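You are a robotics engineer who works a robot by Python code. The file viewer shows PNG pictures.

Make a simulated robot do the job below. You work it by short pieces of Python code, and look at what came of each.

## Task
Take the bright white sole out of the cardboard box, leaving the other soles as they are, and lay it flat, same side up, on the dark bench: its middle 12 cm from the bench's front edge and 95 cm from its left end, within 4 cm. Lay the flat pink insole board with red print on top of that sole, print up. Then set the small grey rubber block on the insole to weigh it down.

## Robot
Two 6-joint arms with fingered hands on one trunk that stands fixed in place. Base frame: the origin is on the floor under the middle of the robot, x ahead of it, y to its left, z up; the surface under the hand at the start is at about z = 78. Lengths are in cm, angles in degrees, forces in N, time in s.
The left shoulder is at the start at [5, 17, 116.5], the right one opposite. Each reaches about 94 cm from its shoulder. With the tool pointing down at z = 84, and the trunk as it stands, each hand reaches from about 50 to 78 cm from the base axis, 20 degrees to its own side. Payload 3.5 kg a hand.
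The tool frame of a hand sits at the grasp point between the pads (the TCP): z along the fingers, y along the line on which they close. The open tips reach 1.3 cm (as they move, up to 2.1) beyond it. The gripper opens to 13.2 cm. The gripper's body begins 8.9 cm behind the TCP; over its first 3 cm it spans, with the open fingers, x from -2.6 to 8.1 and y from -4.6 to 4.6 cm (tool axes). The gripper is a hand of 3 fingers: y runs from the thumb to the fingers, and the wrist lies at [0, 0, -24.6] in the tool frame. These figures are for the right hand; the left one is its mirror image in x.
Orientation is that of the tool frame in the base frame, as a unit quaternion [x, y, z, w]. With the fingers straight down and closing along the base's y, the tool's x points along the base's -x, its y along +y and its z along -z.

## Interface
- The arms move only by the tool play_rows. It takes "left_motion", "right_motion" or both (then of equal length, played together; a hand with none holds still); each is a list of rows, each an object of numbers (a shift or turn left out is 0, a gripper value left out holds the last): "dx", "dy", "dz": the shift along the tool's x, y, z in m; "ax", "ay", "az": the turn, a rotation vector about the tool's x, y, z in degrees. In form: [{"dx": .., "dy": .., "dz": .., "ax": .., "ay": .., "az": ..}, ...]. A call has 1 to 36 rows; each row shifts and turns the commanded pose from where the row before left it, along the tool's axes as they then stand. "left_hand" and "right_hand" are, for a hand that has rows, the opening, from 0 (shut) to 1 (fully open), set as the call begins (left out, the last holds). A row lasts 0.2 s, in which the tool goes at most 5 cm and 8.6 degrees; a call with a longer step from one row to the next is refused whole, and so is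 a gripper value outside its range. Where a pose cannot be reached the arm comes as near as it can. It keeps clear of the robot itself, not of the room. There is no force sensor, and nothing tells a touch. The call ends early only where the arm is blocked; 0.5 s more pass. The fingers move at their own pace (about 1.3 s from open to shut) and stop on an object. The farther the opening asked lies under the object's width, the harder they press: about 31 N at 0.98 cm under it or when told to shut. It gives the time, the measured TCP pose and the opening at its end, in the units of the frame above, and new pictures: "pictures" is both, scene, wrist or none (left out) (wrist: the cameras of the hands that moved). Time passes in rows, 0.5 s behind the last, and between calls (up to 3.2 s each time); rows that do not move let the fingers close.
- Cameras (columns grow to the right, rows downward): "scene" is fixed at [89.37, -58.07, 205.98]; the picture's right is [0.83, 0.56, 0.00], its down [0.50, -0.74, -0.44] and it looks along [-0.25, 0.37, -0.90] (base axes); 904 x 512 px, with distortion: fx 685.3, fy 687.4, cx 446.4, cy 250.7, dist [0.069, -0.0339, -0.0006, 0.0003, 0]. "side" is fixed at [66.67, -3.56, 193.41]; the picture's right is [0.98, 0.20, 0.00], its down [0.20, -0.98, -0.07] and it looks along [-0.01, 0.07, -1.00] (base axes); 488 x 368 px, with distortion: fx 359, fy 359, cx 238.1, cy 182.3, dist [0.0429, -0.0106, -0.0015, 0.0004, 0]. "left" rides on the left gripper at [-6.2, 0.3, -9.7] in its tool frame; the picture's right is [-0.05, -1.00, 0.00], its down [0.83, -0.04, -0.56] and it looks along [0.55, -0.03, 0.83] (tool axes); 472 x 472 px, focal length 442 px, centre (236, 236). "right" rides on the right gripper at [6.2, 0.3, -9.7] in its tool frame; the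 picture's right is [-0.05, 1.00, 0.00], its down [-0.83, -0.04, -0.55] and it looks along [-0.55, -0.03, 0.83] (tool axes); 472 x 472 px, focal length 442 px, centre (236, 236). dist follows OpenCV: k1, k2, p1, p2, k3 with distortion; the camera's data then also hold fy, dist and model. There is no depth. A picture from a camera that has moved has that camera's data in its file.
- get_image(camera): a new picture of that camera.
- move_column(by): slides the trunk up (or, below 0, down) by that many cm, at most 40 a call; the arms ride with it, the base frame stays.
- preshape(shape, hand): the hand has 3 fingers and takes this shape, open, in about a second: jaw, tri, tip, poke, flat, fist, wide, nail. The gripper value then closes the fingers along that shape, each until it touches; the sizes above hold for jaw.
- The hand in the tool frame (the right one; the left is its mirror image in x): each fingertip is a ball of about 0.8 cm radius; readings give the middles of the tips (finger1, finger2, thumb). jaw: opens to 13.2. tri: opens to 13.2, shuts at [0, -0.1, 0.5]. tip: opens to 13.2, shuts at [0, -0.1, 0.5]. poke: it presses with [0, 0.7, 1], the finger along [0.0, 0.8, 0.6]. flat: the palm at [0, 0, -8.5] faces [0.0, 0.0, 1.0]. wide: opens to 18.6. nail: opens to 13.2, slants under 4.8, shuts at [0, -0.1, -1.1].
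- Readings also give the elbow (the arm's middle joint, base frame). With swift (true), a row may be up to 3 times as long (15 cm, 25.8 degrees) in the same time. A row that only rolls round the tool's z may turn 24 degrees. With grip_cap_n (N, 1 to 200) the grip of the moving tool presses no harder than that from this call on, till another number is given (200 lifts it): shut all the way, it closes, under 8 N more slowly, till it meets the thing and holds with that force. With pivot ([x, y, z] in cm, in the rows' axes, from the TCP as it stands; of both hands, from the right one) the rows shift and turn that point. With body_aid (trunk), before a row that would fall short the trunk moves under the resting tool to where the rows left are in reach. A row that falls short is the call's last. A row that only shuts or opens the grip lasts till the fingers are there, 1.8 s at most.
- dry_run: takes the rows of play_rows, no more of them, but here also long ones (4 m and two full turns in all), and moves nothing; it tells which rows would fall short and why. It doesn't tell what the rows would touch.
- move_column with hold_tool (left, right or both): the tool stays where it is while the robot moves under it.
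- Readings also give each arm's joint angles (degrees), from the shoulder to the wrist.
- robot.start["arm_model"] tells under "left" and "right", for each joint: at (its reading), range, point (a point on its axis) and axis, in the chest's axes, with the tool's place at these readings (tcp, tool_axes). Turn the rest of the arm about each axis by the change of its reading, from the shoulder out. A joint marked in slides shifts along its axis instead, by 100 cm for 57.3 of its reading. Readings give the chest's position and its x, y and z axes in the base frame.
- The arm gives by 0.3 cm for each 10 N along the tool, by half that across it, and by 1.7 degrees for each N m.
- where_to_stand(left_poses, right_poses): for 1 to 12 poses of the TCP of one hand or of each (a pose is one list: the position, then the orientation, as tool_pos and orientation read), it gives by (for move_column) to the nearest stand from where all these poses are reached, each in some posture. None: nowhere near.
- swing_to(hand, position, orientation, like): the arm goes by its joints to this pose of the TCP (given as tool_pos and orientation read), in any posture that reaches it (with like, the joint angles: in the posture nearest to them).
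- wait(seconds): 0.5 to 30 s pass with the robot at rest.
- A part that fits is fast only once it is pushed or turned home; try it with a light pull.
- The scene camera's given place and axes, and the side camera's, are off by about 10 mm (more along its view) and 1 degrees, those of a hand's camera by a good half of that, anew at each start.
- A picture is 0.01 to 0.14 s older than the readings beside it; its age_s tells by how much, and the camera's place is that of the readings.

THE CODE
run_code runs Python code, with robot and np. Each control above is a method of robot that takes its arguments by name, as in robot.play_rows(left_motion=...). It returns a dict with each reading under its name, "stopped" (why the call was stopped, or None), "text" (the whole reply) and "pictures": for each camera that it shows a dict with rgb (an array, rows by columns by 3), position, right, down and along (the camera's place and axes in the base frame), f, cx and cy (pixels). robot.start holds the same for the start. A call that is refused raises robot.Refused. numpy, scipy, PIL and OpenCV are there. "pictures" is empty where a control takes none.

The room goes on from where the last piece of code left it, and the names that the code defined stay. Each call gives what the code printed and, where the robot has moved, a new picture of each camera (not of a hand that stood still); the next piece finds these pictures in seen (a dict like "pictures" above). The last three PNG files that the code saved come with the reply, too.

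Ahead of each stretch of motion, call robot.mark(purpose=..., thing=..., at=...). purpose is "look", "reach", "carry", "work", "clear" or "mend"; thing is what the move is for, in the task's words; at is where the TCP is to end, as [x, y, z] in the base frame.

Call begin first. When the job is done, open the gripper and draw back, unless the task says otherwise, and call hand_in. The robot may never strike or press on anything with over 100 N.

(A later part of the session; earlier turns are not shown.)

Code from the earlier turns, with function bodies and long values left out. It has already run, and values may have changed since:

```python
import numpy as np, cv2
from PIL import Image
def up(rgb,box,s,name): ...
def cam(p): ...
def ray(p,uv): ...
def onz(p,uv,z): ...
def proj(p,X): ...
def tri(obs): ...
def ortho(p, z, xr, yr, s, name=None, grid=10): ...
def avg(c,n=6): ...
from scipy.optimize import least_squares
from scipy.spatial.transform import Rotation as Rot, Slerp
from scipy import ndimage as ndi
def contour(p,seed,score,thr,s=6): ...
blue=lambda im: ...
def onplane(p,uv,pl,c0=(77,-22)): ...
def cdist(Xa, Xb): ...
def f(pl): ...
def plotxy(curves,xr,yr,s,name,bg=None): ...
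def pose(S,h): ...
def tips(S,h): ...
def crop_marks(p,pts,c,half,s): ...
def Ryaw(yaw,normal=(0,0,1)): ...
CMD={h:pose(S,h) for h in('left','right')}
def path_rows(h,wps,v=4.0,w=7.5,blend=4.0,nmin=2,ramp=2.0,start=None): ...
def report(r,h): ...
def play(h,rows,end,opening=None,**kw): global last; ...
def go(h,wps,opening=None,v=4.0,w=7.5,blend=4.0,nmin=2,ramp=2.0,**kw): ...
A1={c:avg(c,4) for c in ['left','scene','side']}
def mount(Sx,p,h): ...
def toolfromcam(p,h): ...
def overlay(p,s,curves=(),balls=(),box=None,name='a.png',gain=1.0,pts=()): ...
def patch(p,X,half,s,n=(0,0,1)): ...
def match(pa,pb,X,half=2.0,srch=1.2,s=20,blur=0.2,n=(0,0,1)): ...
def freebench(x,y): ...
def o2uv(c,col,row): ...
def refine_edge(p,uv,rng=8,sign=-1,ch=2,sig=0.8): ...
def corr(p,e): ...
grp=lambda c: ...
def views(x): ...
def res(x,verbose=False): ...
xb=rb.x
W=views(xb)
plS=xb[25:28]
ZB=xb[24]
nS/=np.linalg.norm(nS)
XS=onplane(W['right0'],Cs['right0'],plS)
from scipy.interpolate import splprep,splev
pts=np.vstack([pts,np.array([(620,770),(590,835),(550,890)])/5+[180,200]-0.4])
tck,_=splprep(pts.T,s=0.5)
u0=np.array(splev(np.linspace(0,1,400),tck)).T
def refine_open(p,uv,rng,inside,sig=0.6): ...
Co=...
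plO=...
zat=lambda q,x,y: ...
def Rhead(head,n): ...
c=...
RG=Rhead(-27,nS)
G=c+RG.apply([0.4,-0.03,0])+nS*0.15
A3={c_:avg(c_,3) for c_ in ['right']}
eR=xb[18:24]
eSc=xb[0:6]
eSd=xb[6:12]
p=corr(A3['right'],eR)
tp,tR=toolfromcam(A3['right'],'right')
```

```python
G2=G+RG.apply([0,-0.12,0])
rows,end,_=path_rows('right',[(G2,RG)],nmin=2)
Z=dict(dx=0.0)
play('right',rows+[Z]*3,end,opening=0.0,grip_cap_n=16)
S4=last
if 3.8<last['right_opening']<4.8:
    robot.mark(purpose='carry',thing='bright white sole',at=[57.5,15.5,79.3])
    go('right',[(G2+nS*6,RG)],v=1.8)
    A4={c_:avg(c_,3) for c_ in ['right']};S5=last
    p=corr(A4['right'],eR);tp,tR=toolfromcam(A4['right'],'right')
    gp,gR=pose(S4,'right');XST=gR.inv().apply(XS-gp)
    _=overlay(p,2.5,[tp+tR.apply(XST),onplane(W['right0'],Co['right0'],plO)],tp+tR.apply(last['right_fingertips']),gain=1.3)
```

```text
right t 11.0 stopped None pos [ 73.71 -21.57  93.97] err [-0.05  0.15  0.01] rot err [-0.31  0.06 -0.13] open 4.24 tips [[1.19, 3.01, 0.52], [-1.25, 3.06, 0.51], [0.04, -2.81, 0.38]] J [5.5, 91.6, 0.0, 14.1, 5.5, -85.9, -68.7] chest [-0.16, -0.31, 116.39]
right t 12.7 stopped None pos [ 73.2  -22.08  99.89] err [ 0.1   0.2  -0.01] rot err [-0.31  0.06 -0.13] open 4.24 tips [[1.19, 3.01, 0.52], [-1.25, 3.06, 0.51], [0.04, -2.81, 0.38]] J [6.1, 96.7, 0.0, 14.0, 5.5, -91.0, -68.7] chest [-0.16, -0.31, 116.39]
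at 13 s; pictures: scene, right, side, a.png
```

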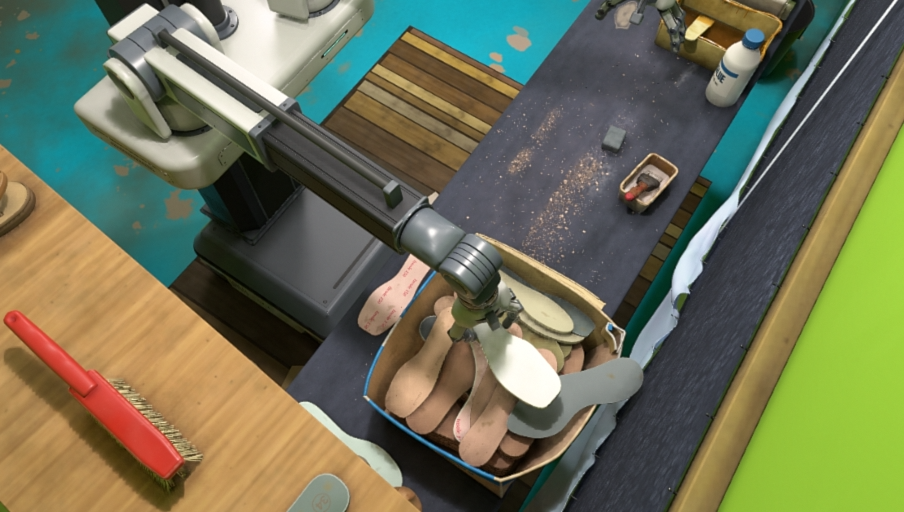

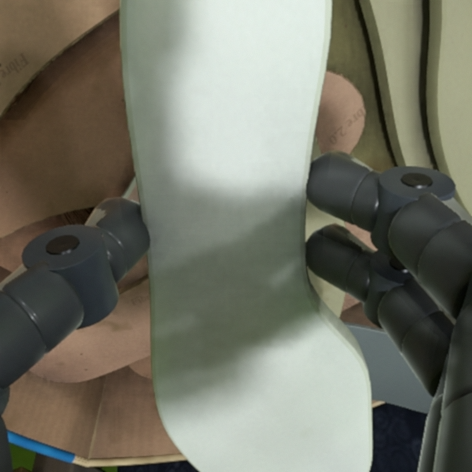

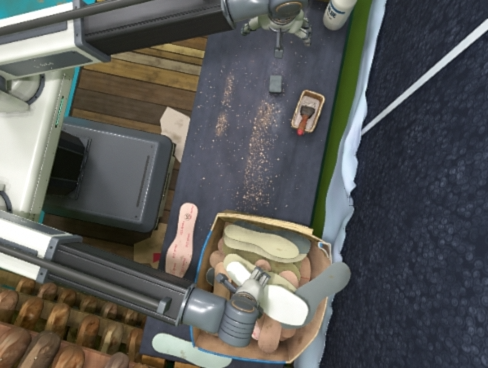

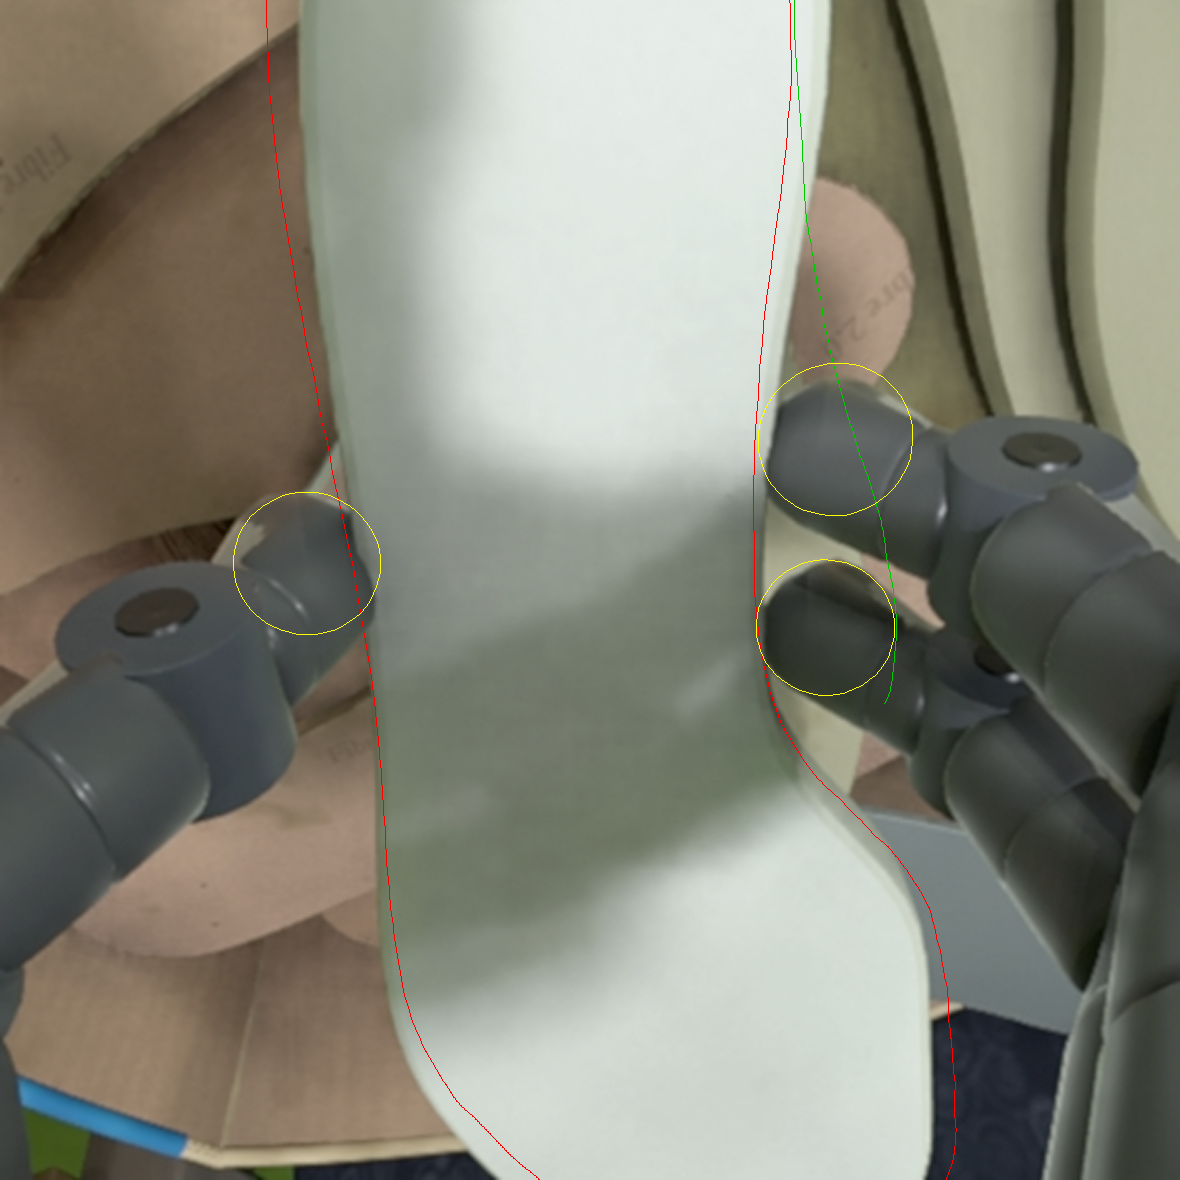

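```python
A4.update({c_:avg(c_,3) for c_ in['scene','side']})
XST=ndi.gaussian_filter1d(XST,2,axis=0,mode='wrap');cT=XST.mean(0)
def fit_outline(model,viewsl,x0,iters=4,prior=None,rngs=None,ch=2,sign=-1):
    # model(x)->Nx3 world outline ; viewsl: list of (cam, mask fn, weight, range)
    x=np.array(x0,float)
    for it in range(iters):
        obs=[]
        for p_,mk,wt,rg in viewsl:
            u=proj(p_,model(x));u2,ok=refine_edge(p_,u,max(rg/(1+it*0.7),1.5),ch=ch,sign=sign);ok&=mk(u)
            k=10;tg=np.roll(u,-k,0)-np.roll(u,k,0);tg/=np.linalg.norm(tg,axis=1,keepdims=True)
            idx=np.where(ok)[0][::6];obs.append((p_,idx,u2[idx],np.c_[tg[idx,1],-tg[idx,0]],wt))
        def f_(x):
            X=model(x);o=[np.sum((proj(p_,X[i])-u2)*n,1)*wt for p_,i,u2,n,wt in obs]
            if prior is not None:o.append((x-x0)/prior)
            return np.concatenate(o)
        r_=least_squares(f_,x,loss='soft_l1',f_scale=0.5);x=r_.x
    print('fit',x.round(2),'med res',np.median(abs(r_.fun)).round(2))
    return x
inhand=lambda x:Rot.from_rotvec(np.radians(x[3:6])).apply(XST)+x[:3]
model=lambda x:tp+tR.apply(inhand(x))
pS=corr(A4['scene'],eSc);pD=corr(A4['side'],eSd)
xs=fit_outline(model,[(p,lambda u:~((u[:,1]>170)&(u[:,1]<290)),1,16),(pS,lambda u:u[:,1]>350,1,4),(pD,lambda u:(u[:,0]>275)|((u[:,0]<236)&(u[:,1]<280)),1,3)],[0,0,0,0,0,3],prior=np.array([1,1,1,5,5,5.]))
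a=overlay(p,1.6,[model(xs)],name=None)
b=overlay(pS,4,[model(xs)],box=(430,260,660,449),name=None)
Image.fromarray(np.hstack([a[:755],b[:755]])).save('a.png')
i0=overlay(A1['scene'],3,box=(360,230,660,500),name=None);i1=overlay(A4['scene'],3,box=(360,230,660,500),name=None)
Image.fromarray(np.hstack([i0,i1])).save('b.png')
```

```text
fit [-0.03  0.09 -0.09  0.67 -0.25  2.38] med res 0.31
at 13 s; pictures: a.png, b.png
```

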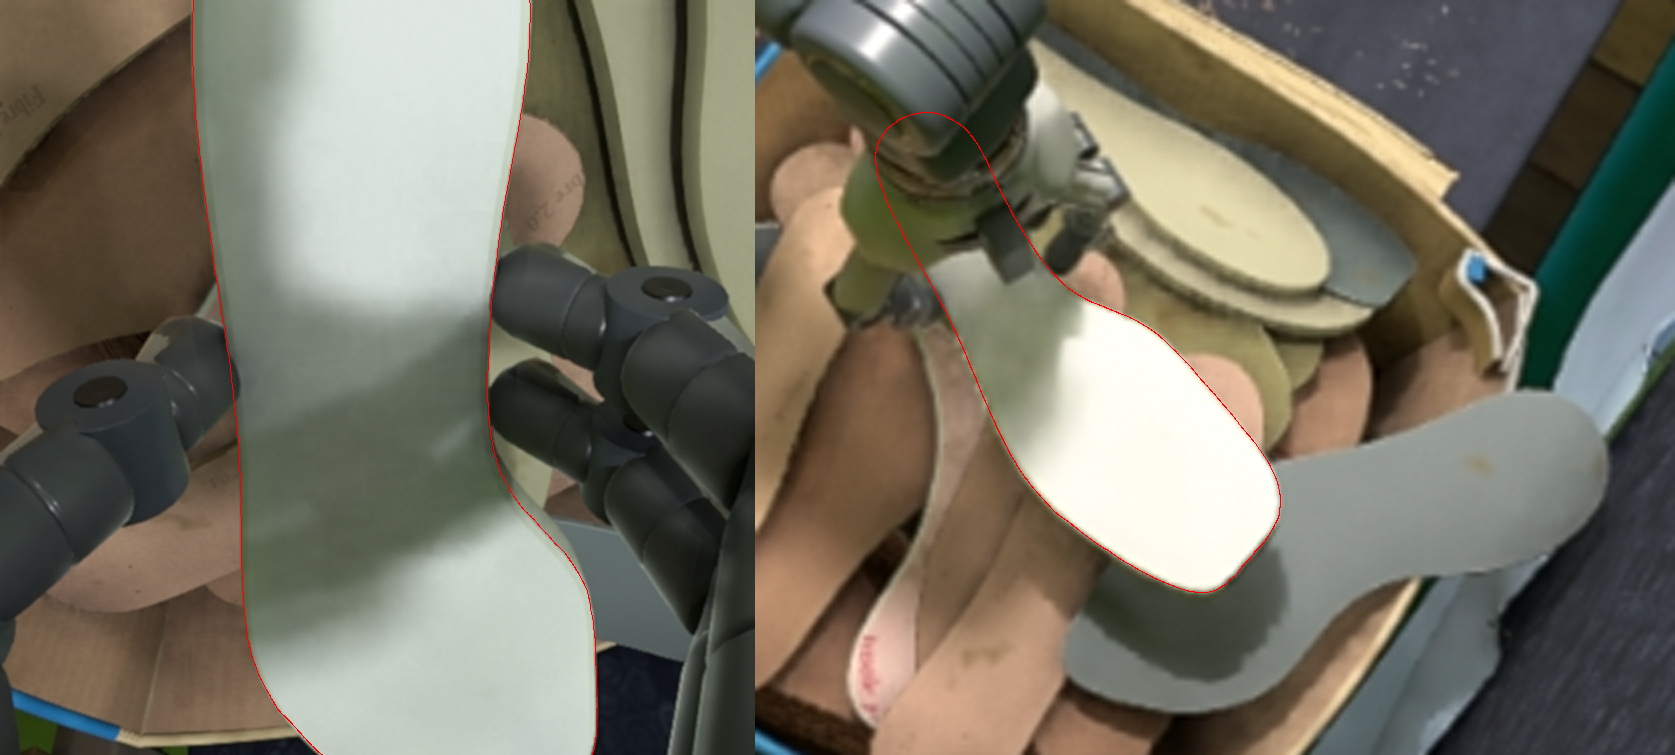

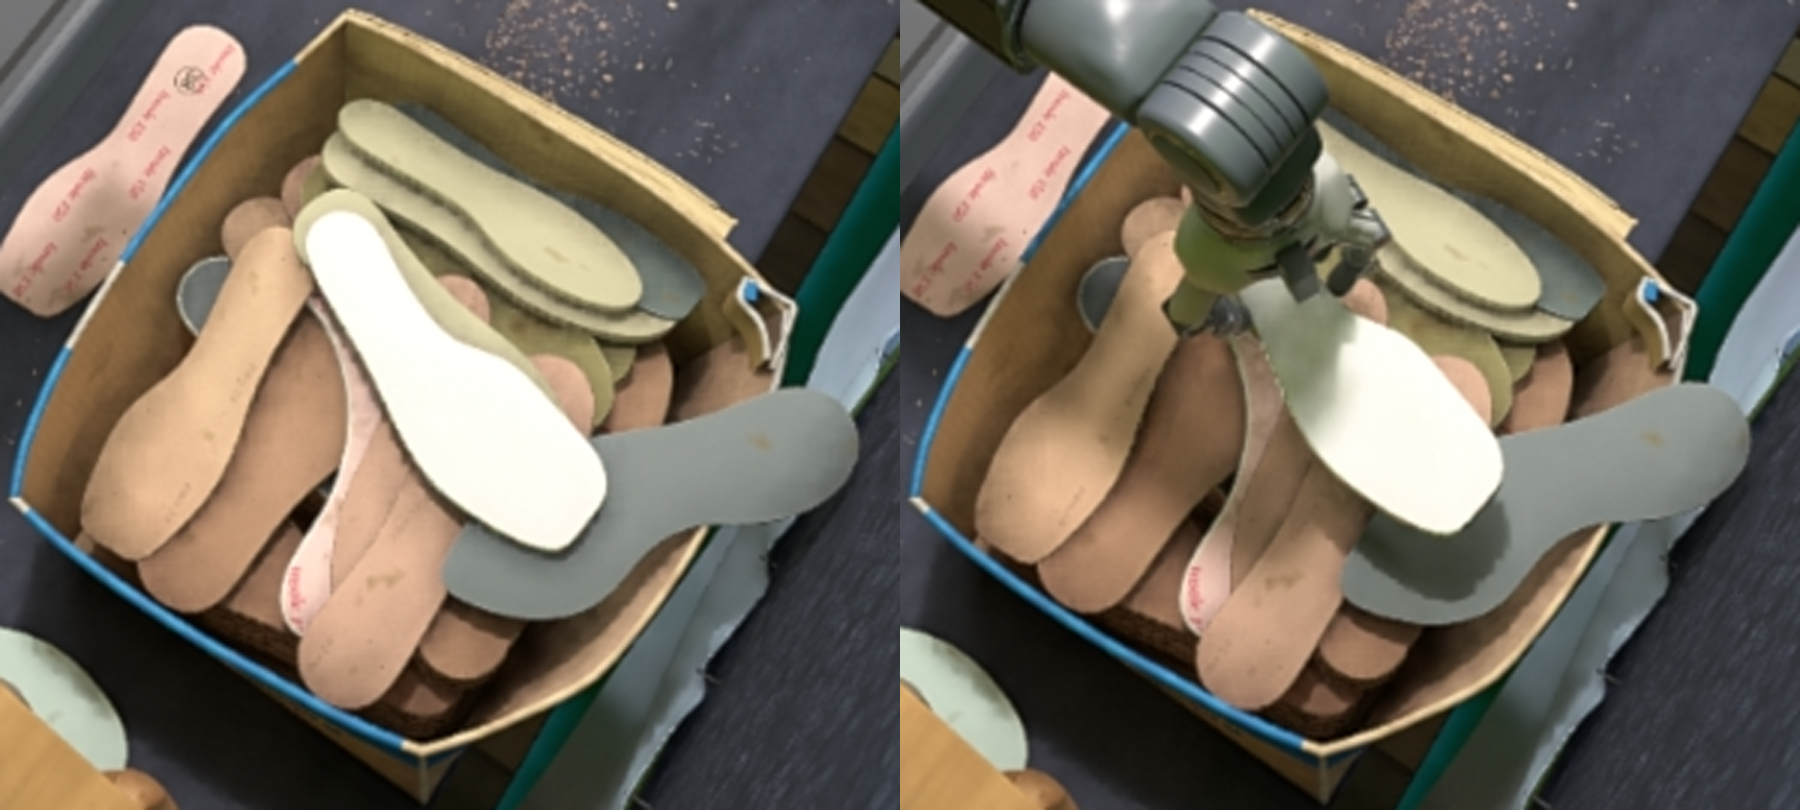

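```python
XH=inhand(xs)
def polystats(P):
    x,y=P[:,0],P[:,1];x1,y1=np.roll(x,-1),np.roll(y,-1);cr=x*y1-x1*y;A=cr.sum()/2
    cx=((x+x1)*cr).sum()/6/A;cy=((y+y1)*cr).sum()/6/A
    g=np.mgrid[x.min():x.max():0.1,y.min():y.max():0.1].reshape(2,-1).T
    ins=np.array([cv2.pointPolygonTest(P[::5,:2].astype(np.float32),tuple(map(float,q)),False)>0 for q in g]);Q=g[ins]
    w,v=np.linalg.eigh(np.cov(Q.T));ax=v[:,1];pr=P[:,:2]@v
    mid=v@((pr.max(0)+pr.min(0))/2)
    return np.array([cx,cy]),mid,ax,(pr.max(0)-pr.min(0))[::-1],abs(A)
cen,mid,ax,size,Ar=polystats(XH);print(cen,mid,ax,size,Ar)
# front edge
for c_,pts_ in[('left0',[(20,200.5),(450,214.5)]),('left1',[(470,43),(335,310)])]:print(c_,onz(W[c_],pts_,ZB).round(2).tolist())
# insole outline
pink=lambda im:im[...,0]
Ci=contour(A4['scene'] if False else A1['scene'],(400,290),pink,150)
XI=onz(W['scene'],Ci,ZB+0.2);print(polystats(XI))
u_,s_,vt=np.linalg.svd(XH-XH.mean(0));nT=vt[2]*np.sign(vt[2][2]);print(nT,XH.mean(0))
```

```text
[-5.36058532  0.86644405] [-4.16563195  0.61111356] [-0.99457161  0.10405442] [23.38389362  8.03289632] 132.30912136036972
left0 [[45.32, 38.38, 78.2], [45.42, -6.85, 78.2]]
left1 [[45.41, 42.34, 78.2], [45.68, 82.3, 78.2]]
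(array([ 50.89508756, -17.06387362]), array([ 51.37335155, -16.90149728]), array([0.04609003, 0.99893729]), array([23.82736964,  8.2066327 ]), np.float64(130.69201492765364))
[-0.00249748 -0.00632324  0.99997689] [-3.79561772  0.85353999  0.05130679]
at 13 s; pictures: none, as the robot has not moved
```

```python
RP=Rhead(-96,(0,0,1));TGT=np.array([57.4,9.6]);midT=np.r_[(cen+mid)/2,0]
PL=np.r_[TGT-RP.apply(midT)[:2],ZB+1.38];print(PL)
p0,R0=CMD['right']
wps=[(p0+[-4,6,3],Rhead(-42,(-0.05,-0.04,1))),(np.r_[PL[0]+1.5,PL[1]-3,101.5],Rhead(-90,(0,0,1))),(np.r_[PL[:2],93],RP),(PL+[0,0,3],RP)]
rows,end,PP=path_rows('right',wps,v=3.6,w=6.5,blend=8)
r2,end2,PP2=path_rows('right',[(PL,RP)],v=1.0,start=end,ramp=1.5)
# smooth the join: one continuous descent
p_,R_=p0,R0;clear=[]
for rw in rows+r2:
    p_=p_+R_.apply([rw['dx'],rw['dy'],rw['dz']])*100;R_=R_*Rot.from_rotvec(np.radians([rw['ax'],rw['ay'],rw['az']]))
    Xw=p_+R_.apply(XH+[0,0,1.3])
    over=(Xw[:,1]<-3)&(Xw[:,0]>57)
    clear.append((p_.round(1).tolist(),round(Xw[over,2].min(),1) if over.any() else None,round(Xw[:,1].min(),1)))
for q in clear:print(q)
print(robot.dry_run(right_motion=rows+r2)['text'])
```

```text
[57.16314873 14.41423924 79.58215418]
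([72.5, -21.4, 100.3], np.float64(98.5), np.float64(-28.9))
([71.1, -19.4, 101.4], np.float64(99.7), np.float64(-27.9))
([69.6, -16.8, 102.3], np.float64(100.8), np.float64(-26.6))
([68.2, -13.8, 102.7], np.float64(101.2), np.float64(-24.7))
([66.9, -10.6, 102.6], np.float64(101.1), np.float64(-22.5))
([65.7, -7.4, 102.4], np.float64(101.0), np.float64(-20.2))
([64.5, -4.1, 102.3], np.float64(100.9), np.float64(-17.8))
([63.3, -0.9, 102.1], np.float64(100.7), np.float64(-15.3))
([62.1, 2.3, 102.0], np.float64(100.6), np.float64(-12.7))
([60.9, 5.5, 101.8], np.float64(100.4), np.float64(-9.9))
([59.7, 8.7, 101.6], np.float64(100.2), np.float64(-7.0))
([58.6, 11.5, 100.0], np.float64(98.6), np.float64(-4.4))
([57.9, 13.0, 97.0], None, np.float64(-2.9))
([57.4, 13.9, 93.7], None, np.float64(-2.0))
([57.2, 14.4, 90.3], None, np.float64(-1.5))
([57.2, 14.4, 86.9], None, np.float64(-1.5))
([57.2, 14.4, 83.9], None, np.float64(-1.5))
([57.2, 14.4, 82.6], None, np.float64(-1.5))
([57.2, 14.4, 82.2], None, np.float64(-1.5))
([57.2, 14.4, 81.5], None, np.float64(-1.5))
([57.2, 14.4, 80.7], None, np.float64(-1.5))
([57.2, 14.4, 80.0], None, np.float64(-1.5))
([57.2, 14.4, 79.6], None, np.float64(-1.5))
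every row is in reach
right fingertips at the last pose, as now bent (base frame): [[60.3, 15.4, 79.1], [60.2, 13.0, 79.1], [54.4, 14.8, 79.2]]
at 13 s; pictures: scene, side
```

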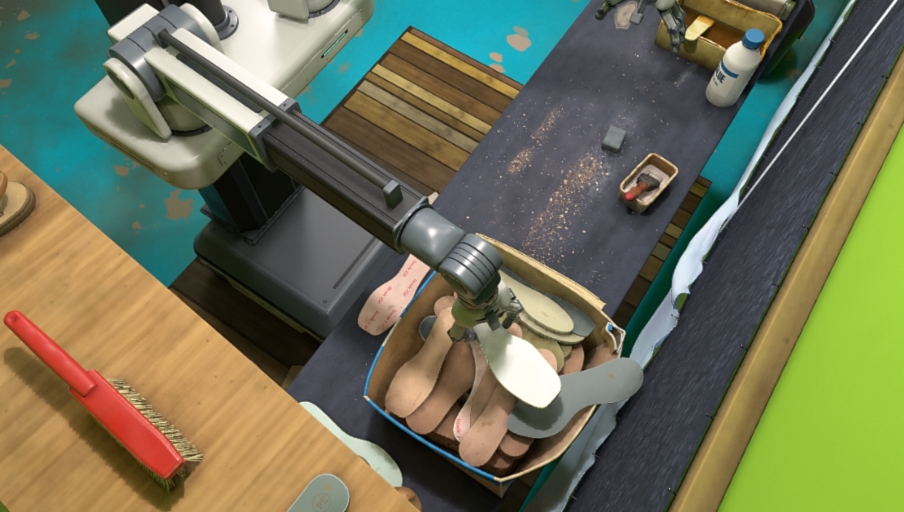

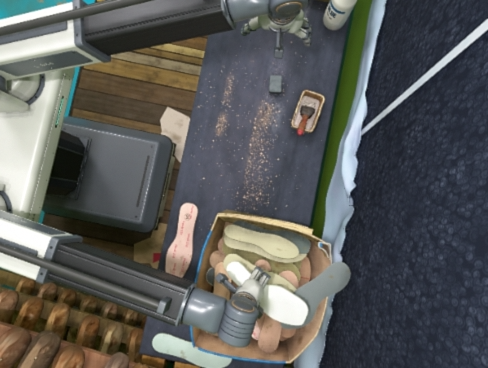

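```python
robot.mark(purpose='carry',thing='bright white sole',at=PL.round(1).tolist())
play('right',rows+r2,end2)
S6=last;A5={c_:avg(c_,3) for c_ in['right','scene','side']}
p=corr(A5['right'],eR);tp,tR=toolfromcam(A5['right'],'right');print(tp.round(2))
_=overlay(p,2.5,[tp+tR.apply(XH)],tp+tR.apply(last['right_fingertips']),gain=1.2)
# bench height from crumbs: this view against the first left-hand view
zs=[]
for x in np.arange(49,66,1.0):
    for y in np.arange(0,22,1.0):
        r_=match(W['left0'],p,np.array([x,y,ZB]),half=0.8,srch=0.6,s=30,blur=0.08)
        if r_ and r_[0]>0.85 and r_[1]>0.25 and r_[2]>1.5:
            X,rs=tri([(W['left0'],r_[3]),(p,r_[4])]);zs.append(np.r_[X,rs[0],r_[5][:2]])
print(np.round(zs,2))
```

```text
right t 17.7 stopped None pos [57.26 14.63 79.53] err [ 0.1   0.22 -0.05] rot err [-0.08  0.09  0.16] open 4.23 tips [[1.19, 3.01, 0.52], [-1.27, 3.08, 0.54], [0.04, -2.81, 0.38]] J [-31.2, 78.6, 0.0, 11.8, -0.1, -78.7, 37.0] chest [-0.13, -0.25, 116.48]
[57.17 14.57 79.44]
[[ 4.880e+01  3.900e+00  7.789e+01  4.000e-02  1.000e-02  3.600e-01]
 [ 4.878e+01  5.920e+00  7.788e+01  6.000e-02 -2.000e-02  3.300e-01]
 [ 4.878e+01  6.930e+00  7.788e+01  6.000e-02 -2.000e-02  3.200e-01]
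 [ 4.981e+01  3.900e+00  7.789e+01  4.000e-02  1.000e-02  3.600e-01]
 [ 4.980e+01  5.920e+00  7.788e+01  5.000e-02 -1.000e-02  3.300e-01]
 [ 4.979e+01  6.920e+00  7.786e+01  5.000e-02 -1.000e-02  3.300e-01]
 [ 5.084e+01  6.950e+00  7.797e+01  5.000e-02 -6.000e-02  2.200e-01]
 [ 5.081e+01  7.950e+00  7.793e+01  6.000e-02 -7.000e-02  2.500e-01]
 [ 5.181e+01  7.940e+00  7.793e+01  7.000e-02 -1.100e-01  2.400e-01]
 [ 6.192e+01  1.698e+01  7.785e+01  3.000e-02 -2.000e-01  8.000e-02]]
at 18 s; pictures: scene, right, side, a.png
```

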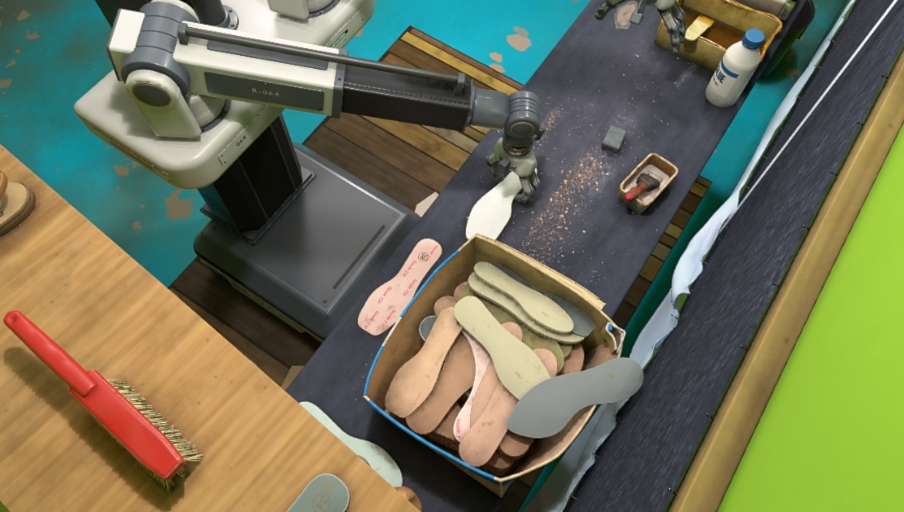

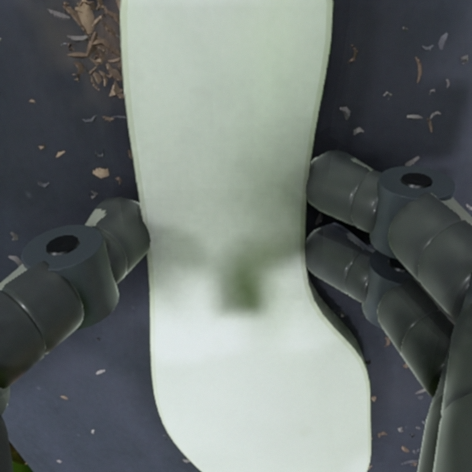

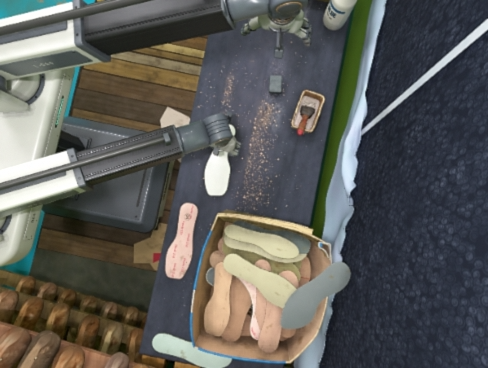

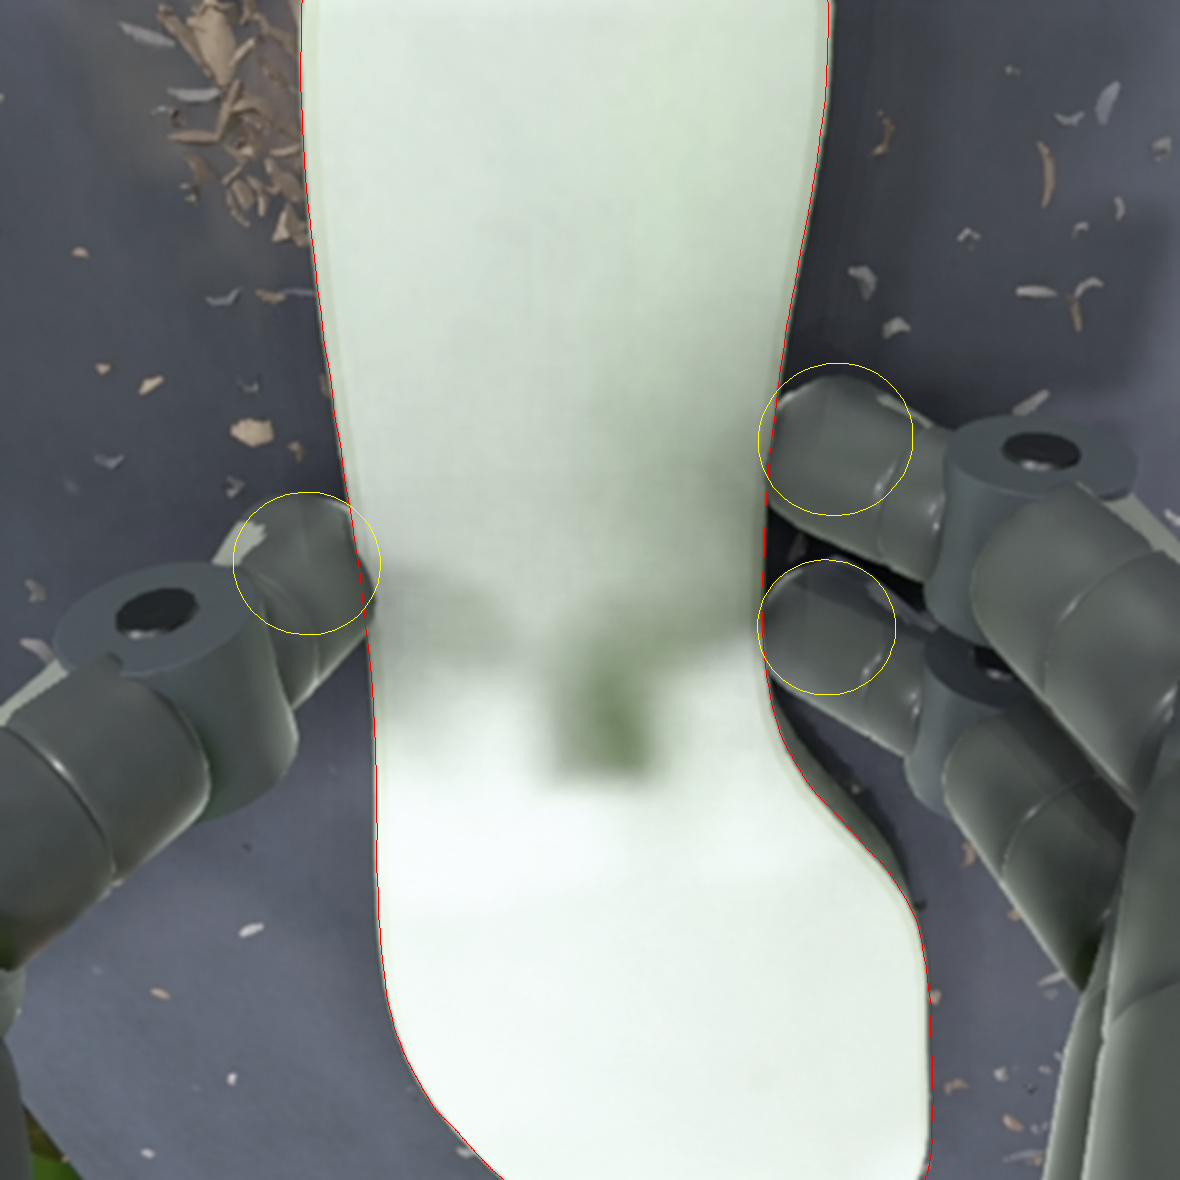

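```python
PL2=PL-[0,0,0.22]
go('right',[(PL2,RP)],nmin=2)
A6={'right':avg('right',2)};S7=last
robot.mark(purpose='clear',thing='bright white sole',at=[56.3,12,85])
rows,end,_=path_rows('right',[(PL2+[0,0,2.5],RP),(np.array([56.3,12,85.]),Rhead(-95,(0,0,1)))],v=2.5,blend=2)
play('right',[Z,Z]+rows,end,opening=6.6/13.2)
A7={c_:avg(c_,3) for c_ in['right','scene','side']};S8=last
robot.mark(purpose='reach',thing='pink insole board',at=[51,-14,78.6])
last=robot.preshape(shape='nail',hand='right');report(last,'right')
```

```text
right t 18.3 stopped None pos [57.23 14.69 79.44] err [0.07 0.28 0.08] rot err [-0.08  0.09  0.16] open 4.23 tips [[1.19, 3.01, 0.52], [-1.27, 3.08, 0.54], [0.04, -2.81, 0.38]] J [-31.2, 78.5, 0.0, 11.8, -0.1, -78.6, 37.0] chest [-0.13, -0.25, 116.48]
right t 20.7 stopped None pos [56.23 12.06 84.81] err [-0.07  0.06 -0.19] rot err [ 0.08 -0.08 -0.35] open 6.68 tips [[1.15, 4.09, 0.66], [-1.19, 4.26, 0.41], [-0.07, -4.25, 0.35]] J [-29.6, 83.3, 0.0, 10.0, 0.0, -83.2, 35.0] chest [-0.13, -0.25, 116.48]
right t 21.6 stopped None pos [56.24 12.08 84.83] err [-0.06  0.08 -0.17] rot err [ 0.08 -0.08 -0.35] open 13.15 tips [[1.17, 7.39, 0.63], [-1.21, 7.27, 0.6], [0.0, -7.29, 0.49]] J [-29.7, 83.3, 0.0, 10.0, -0.1, -83.3, 35.0] chest [-0.13, -0.25, 116.48]
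at 22 s; pictures: scene, right, side
```

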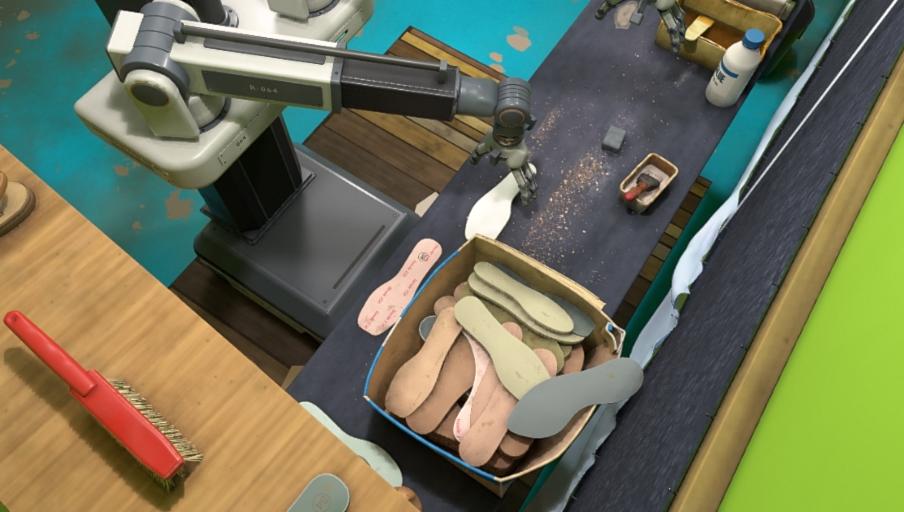

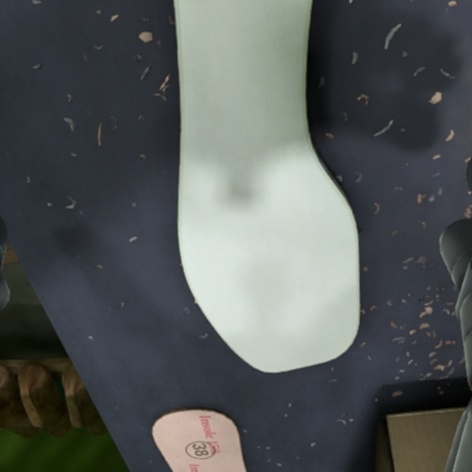

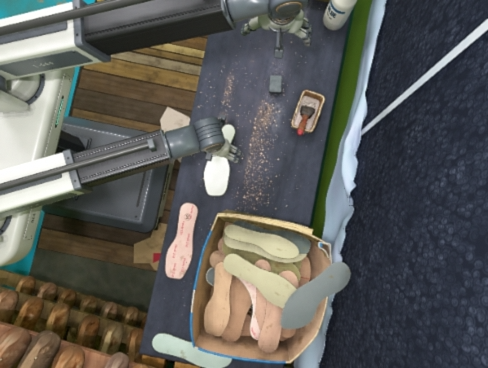

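```python
A8={c_:avg(c_,4) for c_ in['right','scene','side']};S9=last
p=corr(A8['right'],eR);pS=corr(A8['scene'],eSc);pD=corr(A8['side'],eSd)
tpP,tRP=toolfromcam(A6['right'],'right')
Xw0=tpP+tRP.apply(XH);c0=Xw0.mean(0)
msole=lambda x:Rot.from_rotvec(np.radians(x[3:6])).apply(Xw0-c0)+c0+x[:3]
xs2=fit_outline(msole,[(p,lambda u:u[:,1]>-1,1,10),(pS,lambda u:(u[:,1]>195)&(u[:,1]<232),1,3),(pD,lambda u:u[:,1]>160,1,3)],[0,0,0,0,0,0],prior=np.array([1,1,1,3,3,5.]))
XSB=msole(xs2);print(polystats(XSB),XSB[:,2].min(),XSB[:,2].max())
zs=[]
for x in np.arange(46,70,1.0):
    for y in np.arange(-6,16,1.0):
        if cv2.pointPolygonTest(XSB[::5,:2].astype(np.float32),(float(x),float(y)),True)>-1.5: continue
        r_=match(W['left0'],p,np.array([x,y,78.]),half=0.8,srch=0.6,s=30,blur=0.08)
        if r_ and r_[0]>0.85 and r_[1]>0.25 and r_[2]>1.5:
            X,rs=tri([(W['left0'],r_[3]),(p,r_[4])]);zs.append(np.r_[X,rs[0],r_[5][:2]])
np.set_printoptions(suppress=True);print(len(zs),np.median(zs,0).round(2),np.std(zs,0).round(2))
overlay(p,9,box=(140,385,260,472),name='a.png',gain=1.6)
ims=[ortho(q,78.2,(44,58),(-32,-2),40,grid=2) for q in(W['scene'],pD)]
Image.fromarray(np.vstack(ims)).save('b.png')
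```

```text
fit [-0.16 -0.01 -0.13  0.53 -0.14 -0.09] med res 0.48
(array([57.31661565,  9.16435072]), array([57.18509332, 10.37921737]), array([-7.78594285e-04,  9.99999697e-01]), array([23.38290767,  8.03238234]), np.float64(132.30646908331187)) 79.04461382821061 79.24088845872933
36 [50.63  7.92 77.77  0.08 -0.19  0.04] [6.78 5.37 0.2  0.03 0.03 0.04]
at 22 s; pictures: a.png, b.png
```

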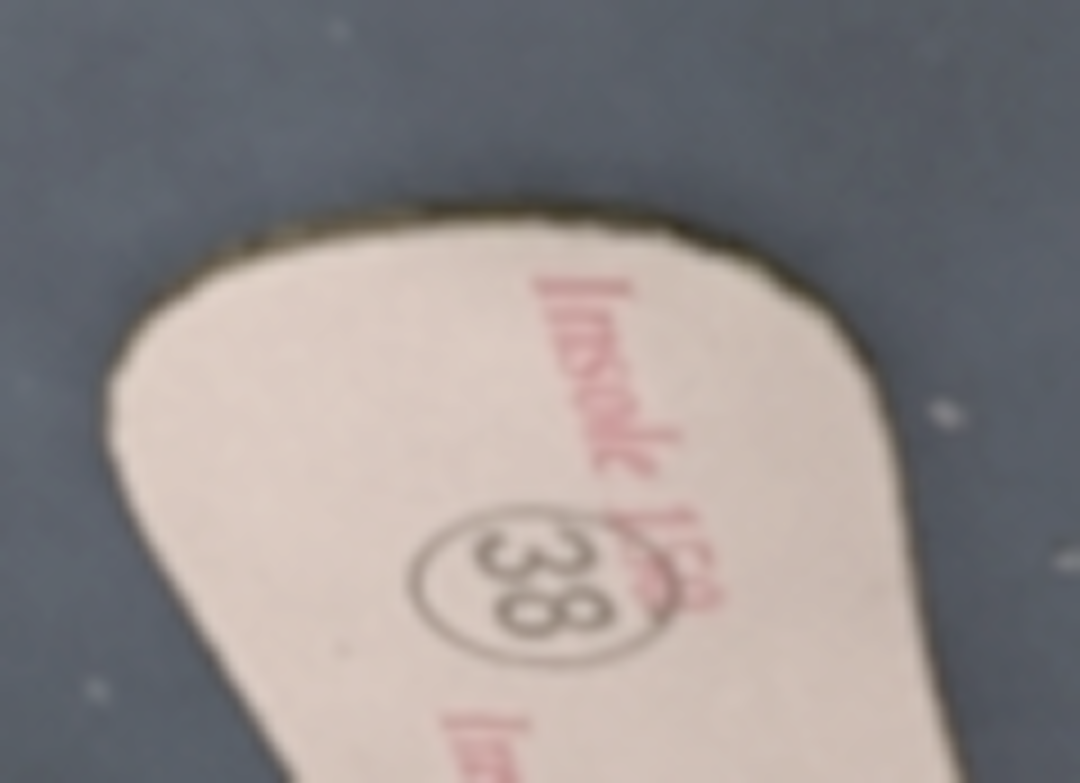

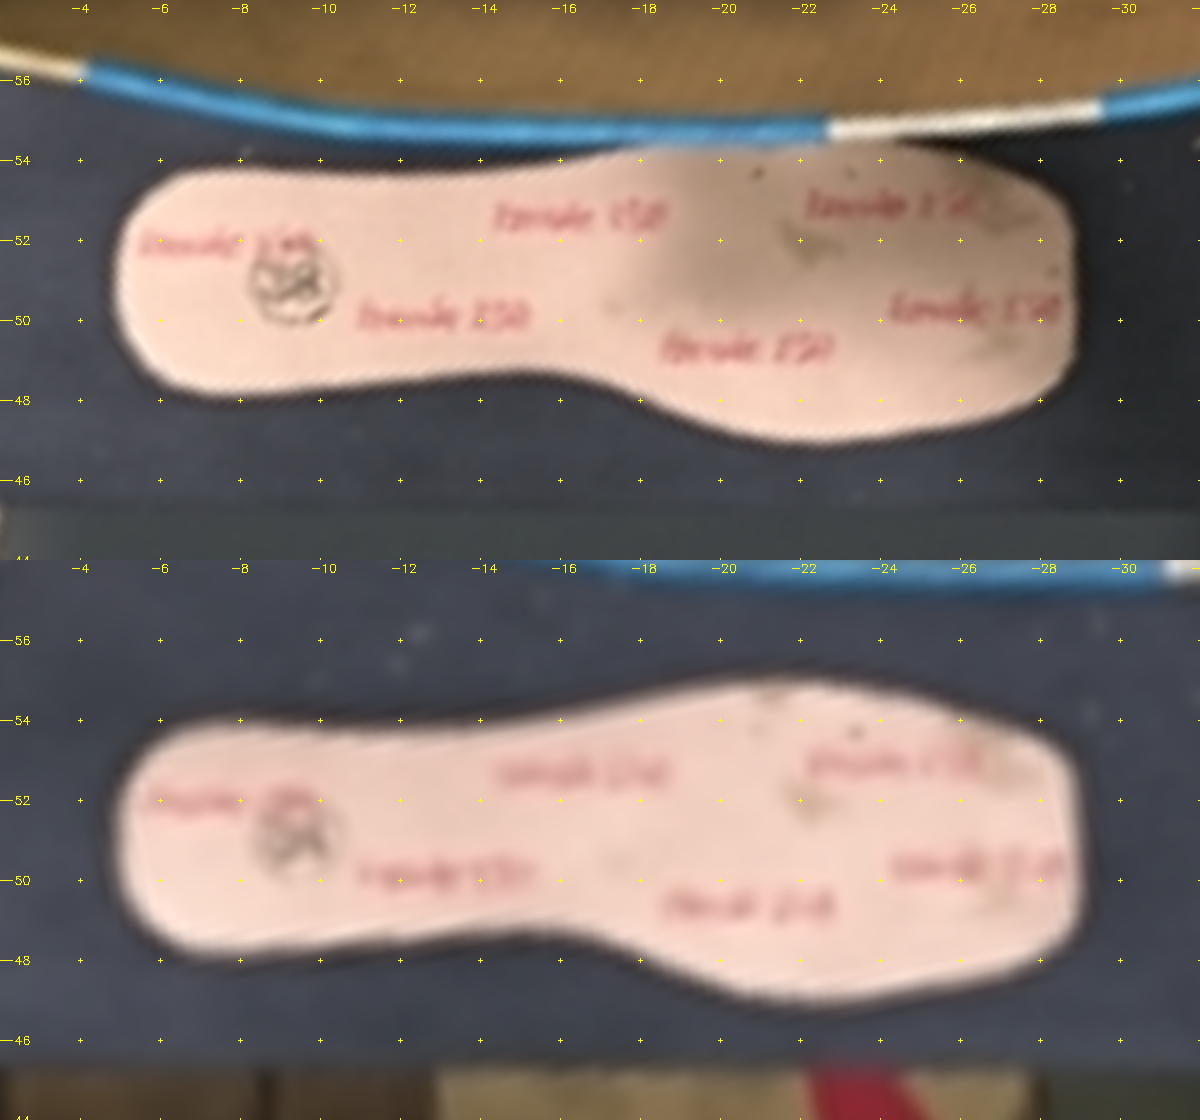

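```python
RI=Rhead(-88.5,(0,0,1));PI=np.array([51.25,-14.0,82.5])
rows,end,PP=path_rows('right',[(np.array([51.8,-2,85.]),Rhead(-91,(0,0,1))),(np.array([51.25,-11.5,84.5]),RI),(PI,RI)],blend=6)
print(PP.round(1));d=robot.dry_run(right_motion=rows)['text'];print(d)
if 'every row is in reach' in d:
    robot.mark(purpose='reach',thing='pink insole board',at=[51.25,-14,78.8])
    play('right',rows,end,opening=6.0/13.2)
    A9={c_:avg(c_,4) for c_ in['right','scene','side']};S10=last
    p=corr(A9['right'],eR);tp,tR=toolfromcam(A9['right'],'right');print(tp.round(2))
    _=overlay(p,2.5,[],tp+tR.apply(last['right_fingertips']),gain=1.5)
```

```text
[[ 55.9  10.7  85. ]
 [ 54.9   7.7  85. ]
 [ 53.8   4.2  85. ]
 [ 52.7   0.8  85. ]
 [ 51.9  -2.8  84.9]
 [ 51.5  -6.4  84.8]
 [ 51.3 -10.   84.5]
 [ 51.3 -12.9  83.3]
 [ 51.2 -14.   82.5]]
every row is in reach
right fingertips at the last pose, as now bent (base frame): [[58.7, -12.5, 81.9], [58.6, -14.9, 81.9], [44.0, -14.1, 82.0]]
right t 23.9 stopped None pos [ 51.24 -13.81  82.42] err [-0.01  0.19 -0.08] rot err [-0.    0.16  0.12] open 5.94 tips [[1.27, 3.75, -0.28], [-1.21, 3.68, -0.27], [-0.06, -3.91, -0.44]] J [-4.3, 78.5, 0.0, 3.2, -0.1, -78.6, 2.7] chest [-0.14, -0.29, 116.48]
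[ 51.2  -13.81  82.34]
at 24 s; pictures: scene, right, side, a.png
```

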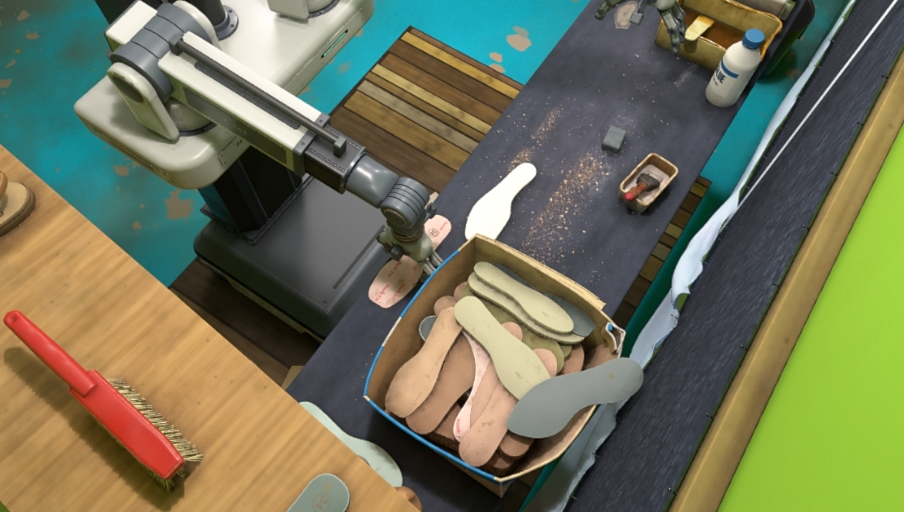

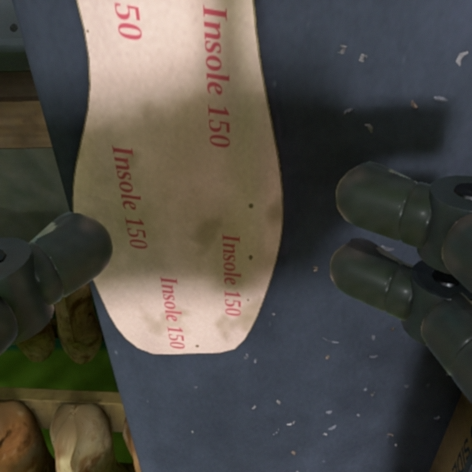

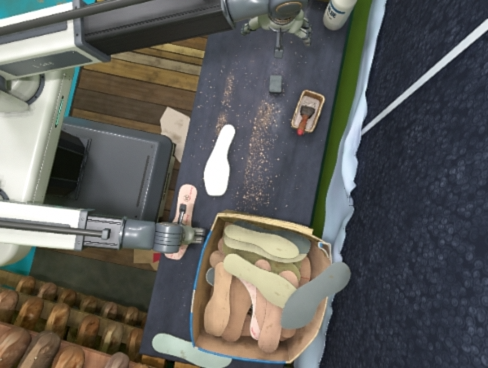

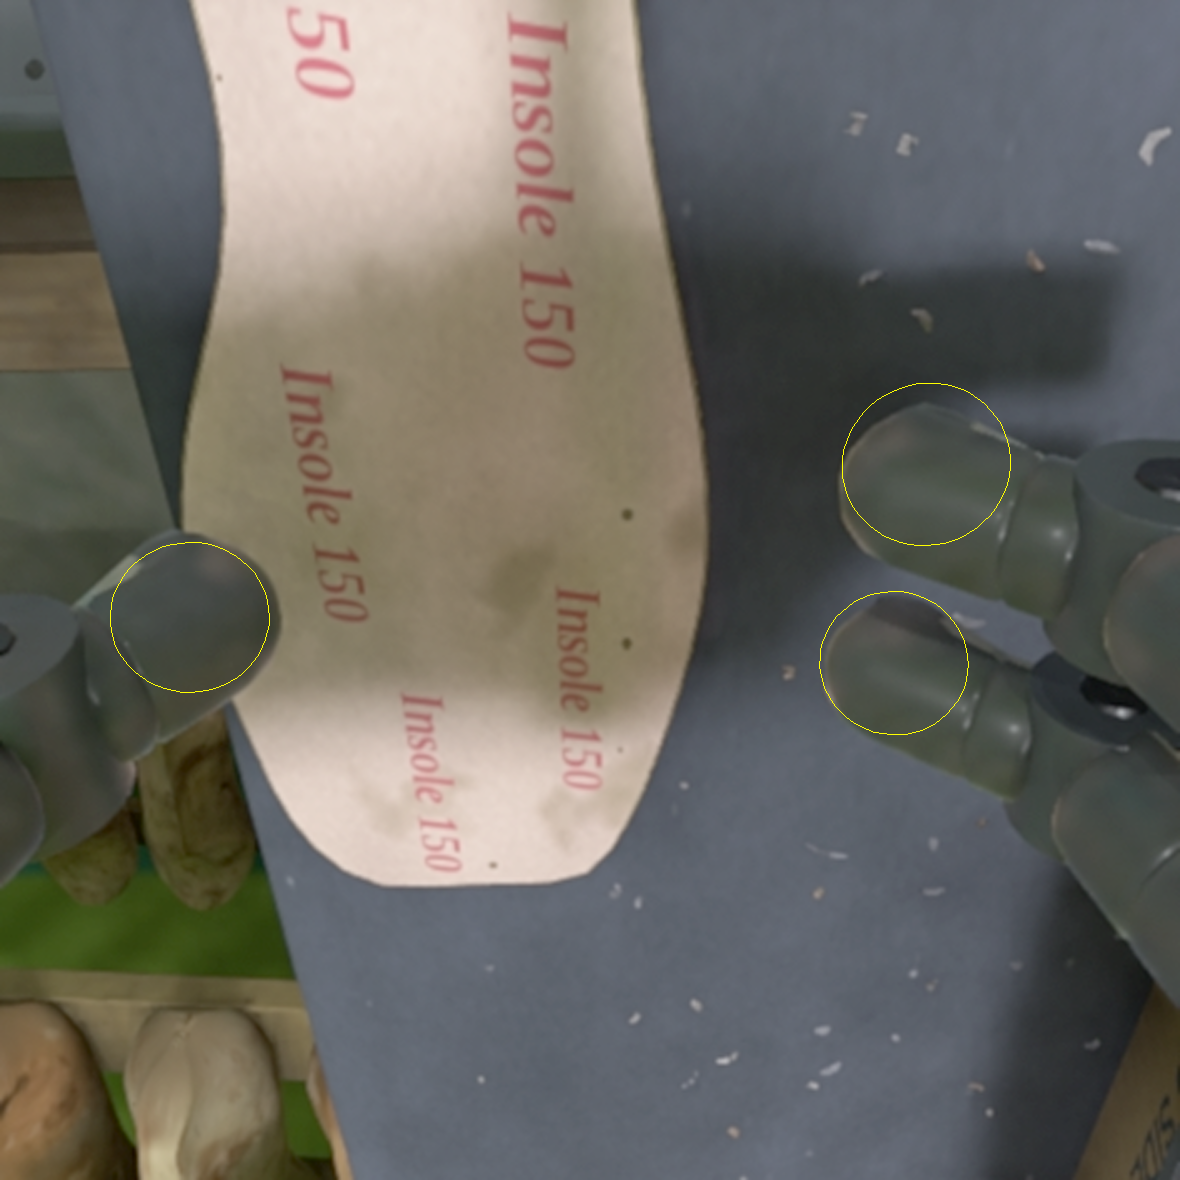

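```python
pS=corr(A9['scene'],eSc);pD=corr(A9['side'],eSd)
a=overlay(pS,7,[],tp+tR.apply(last['right_fingertips']),box=(355,190,485,320),name=None,gain=1.3)
b=overlay(pD,13,[],tp+tR.apply(last['right_fingertips']),box=(155,200,225,270),name=None,gain=1.3)
Image.fromarray(np.hstack([a,b])).save('a.png')
for nm,ref in[('right0',W['right0'])]:
  zs=[];zi=[]
  for x in np.arange(48,62,0.7):
    for y in np.arange(-34,-12,0.7):
        r_=match(ref,p,np.array([x,y,78.]),half=0.7,srch=0.6,s=30,blur=0.08)
        if r_ and r_[0]>0.88 and r_[1]>0.25 and r_[2]>1.0:
            X,rs=tri([(ref,r_[3]),(p,r_[4])]);(zi if x<54.3 and y>-28 else zs).append(np.r_[X,rs[0],r_[5][:2]])
  for z_ in(zs,zi):print(len(z_),np.median(z_,0).round(2),np.std(z_,0).round(2))
# box rim
for c_,uv in [('scene',[(440,265),(410,303)]),]:pass
rim=tri([(W['right0'],(487/2.5,408/2.5)),(W['scene0'],(803/2,635/2)),(W['side0'],(583/3,871/3))]);print('rim',rim)
ortho(p,78.15,(44,62),(-32,-10),45,'b.png',grid=2);
```

```text
37 [ 57.07 -28.39  78.17   0.02   0.06  -0.22] [1.73 2.84 0.03 0.02 0.04 0.03]
numpy/_core/fromnumeric.py:3860: RuntimeWarning: Mean of empty slice.
  return _methods._mean(a, axis=axis, dtype=dtype,
numpy/_core/_methods.py:144: RuntimeWarning: invalid value encountered in scalar divide
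  ret = ret.dtype.type(ret / rcount)
numpy/_core/_methods.py:222: RuntimeWarning: Degrees of freedom <= 0 for slice
  ret = _var(a, axis=axis, dtype=dtype, out=out, ddof=ddof,
numpy/_core/_methods.py:180: RuntimeWarning: invalid value encountered in divide
  arrmean = um.true_divide(arrmean, div, out=arrmean,
numpy/_core/_methods.py:214: RuntimeWarning: invalid value encountered in scalar divide
  ret = ret.dtype.type(ret / rcount)
0 nan nan
rim (array([ 59.26578516, -27.29814055,  94.42037449]), [0.15, 0.15, 0.21])
at 24 s; pictures: a.png, b.png
```

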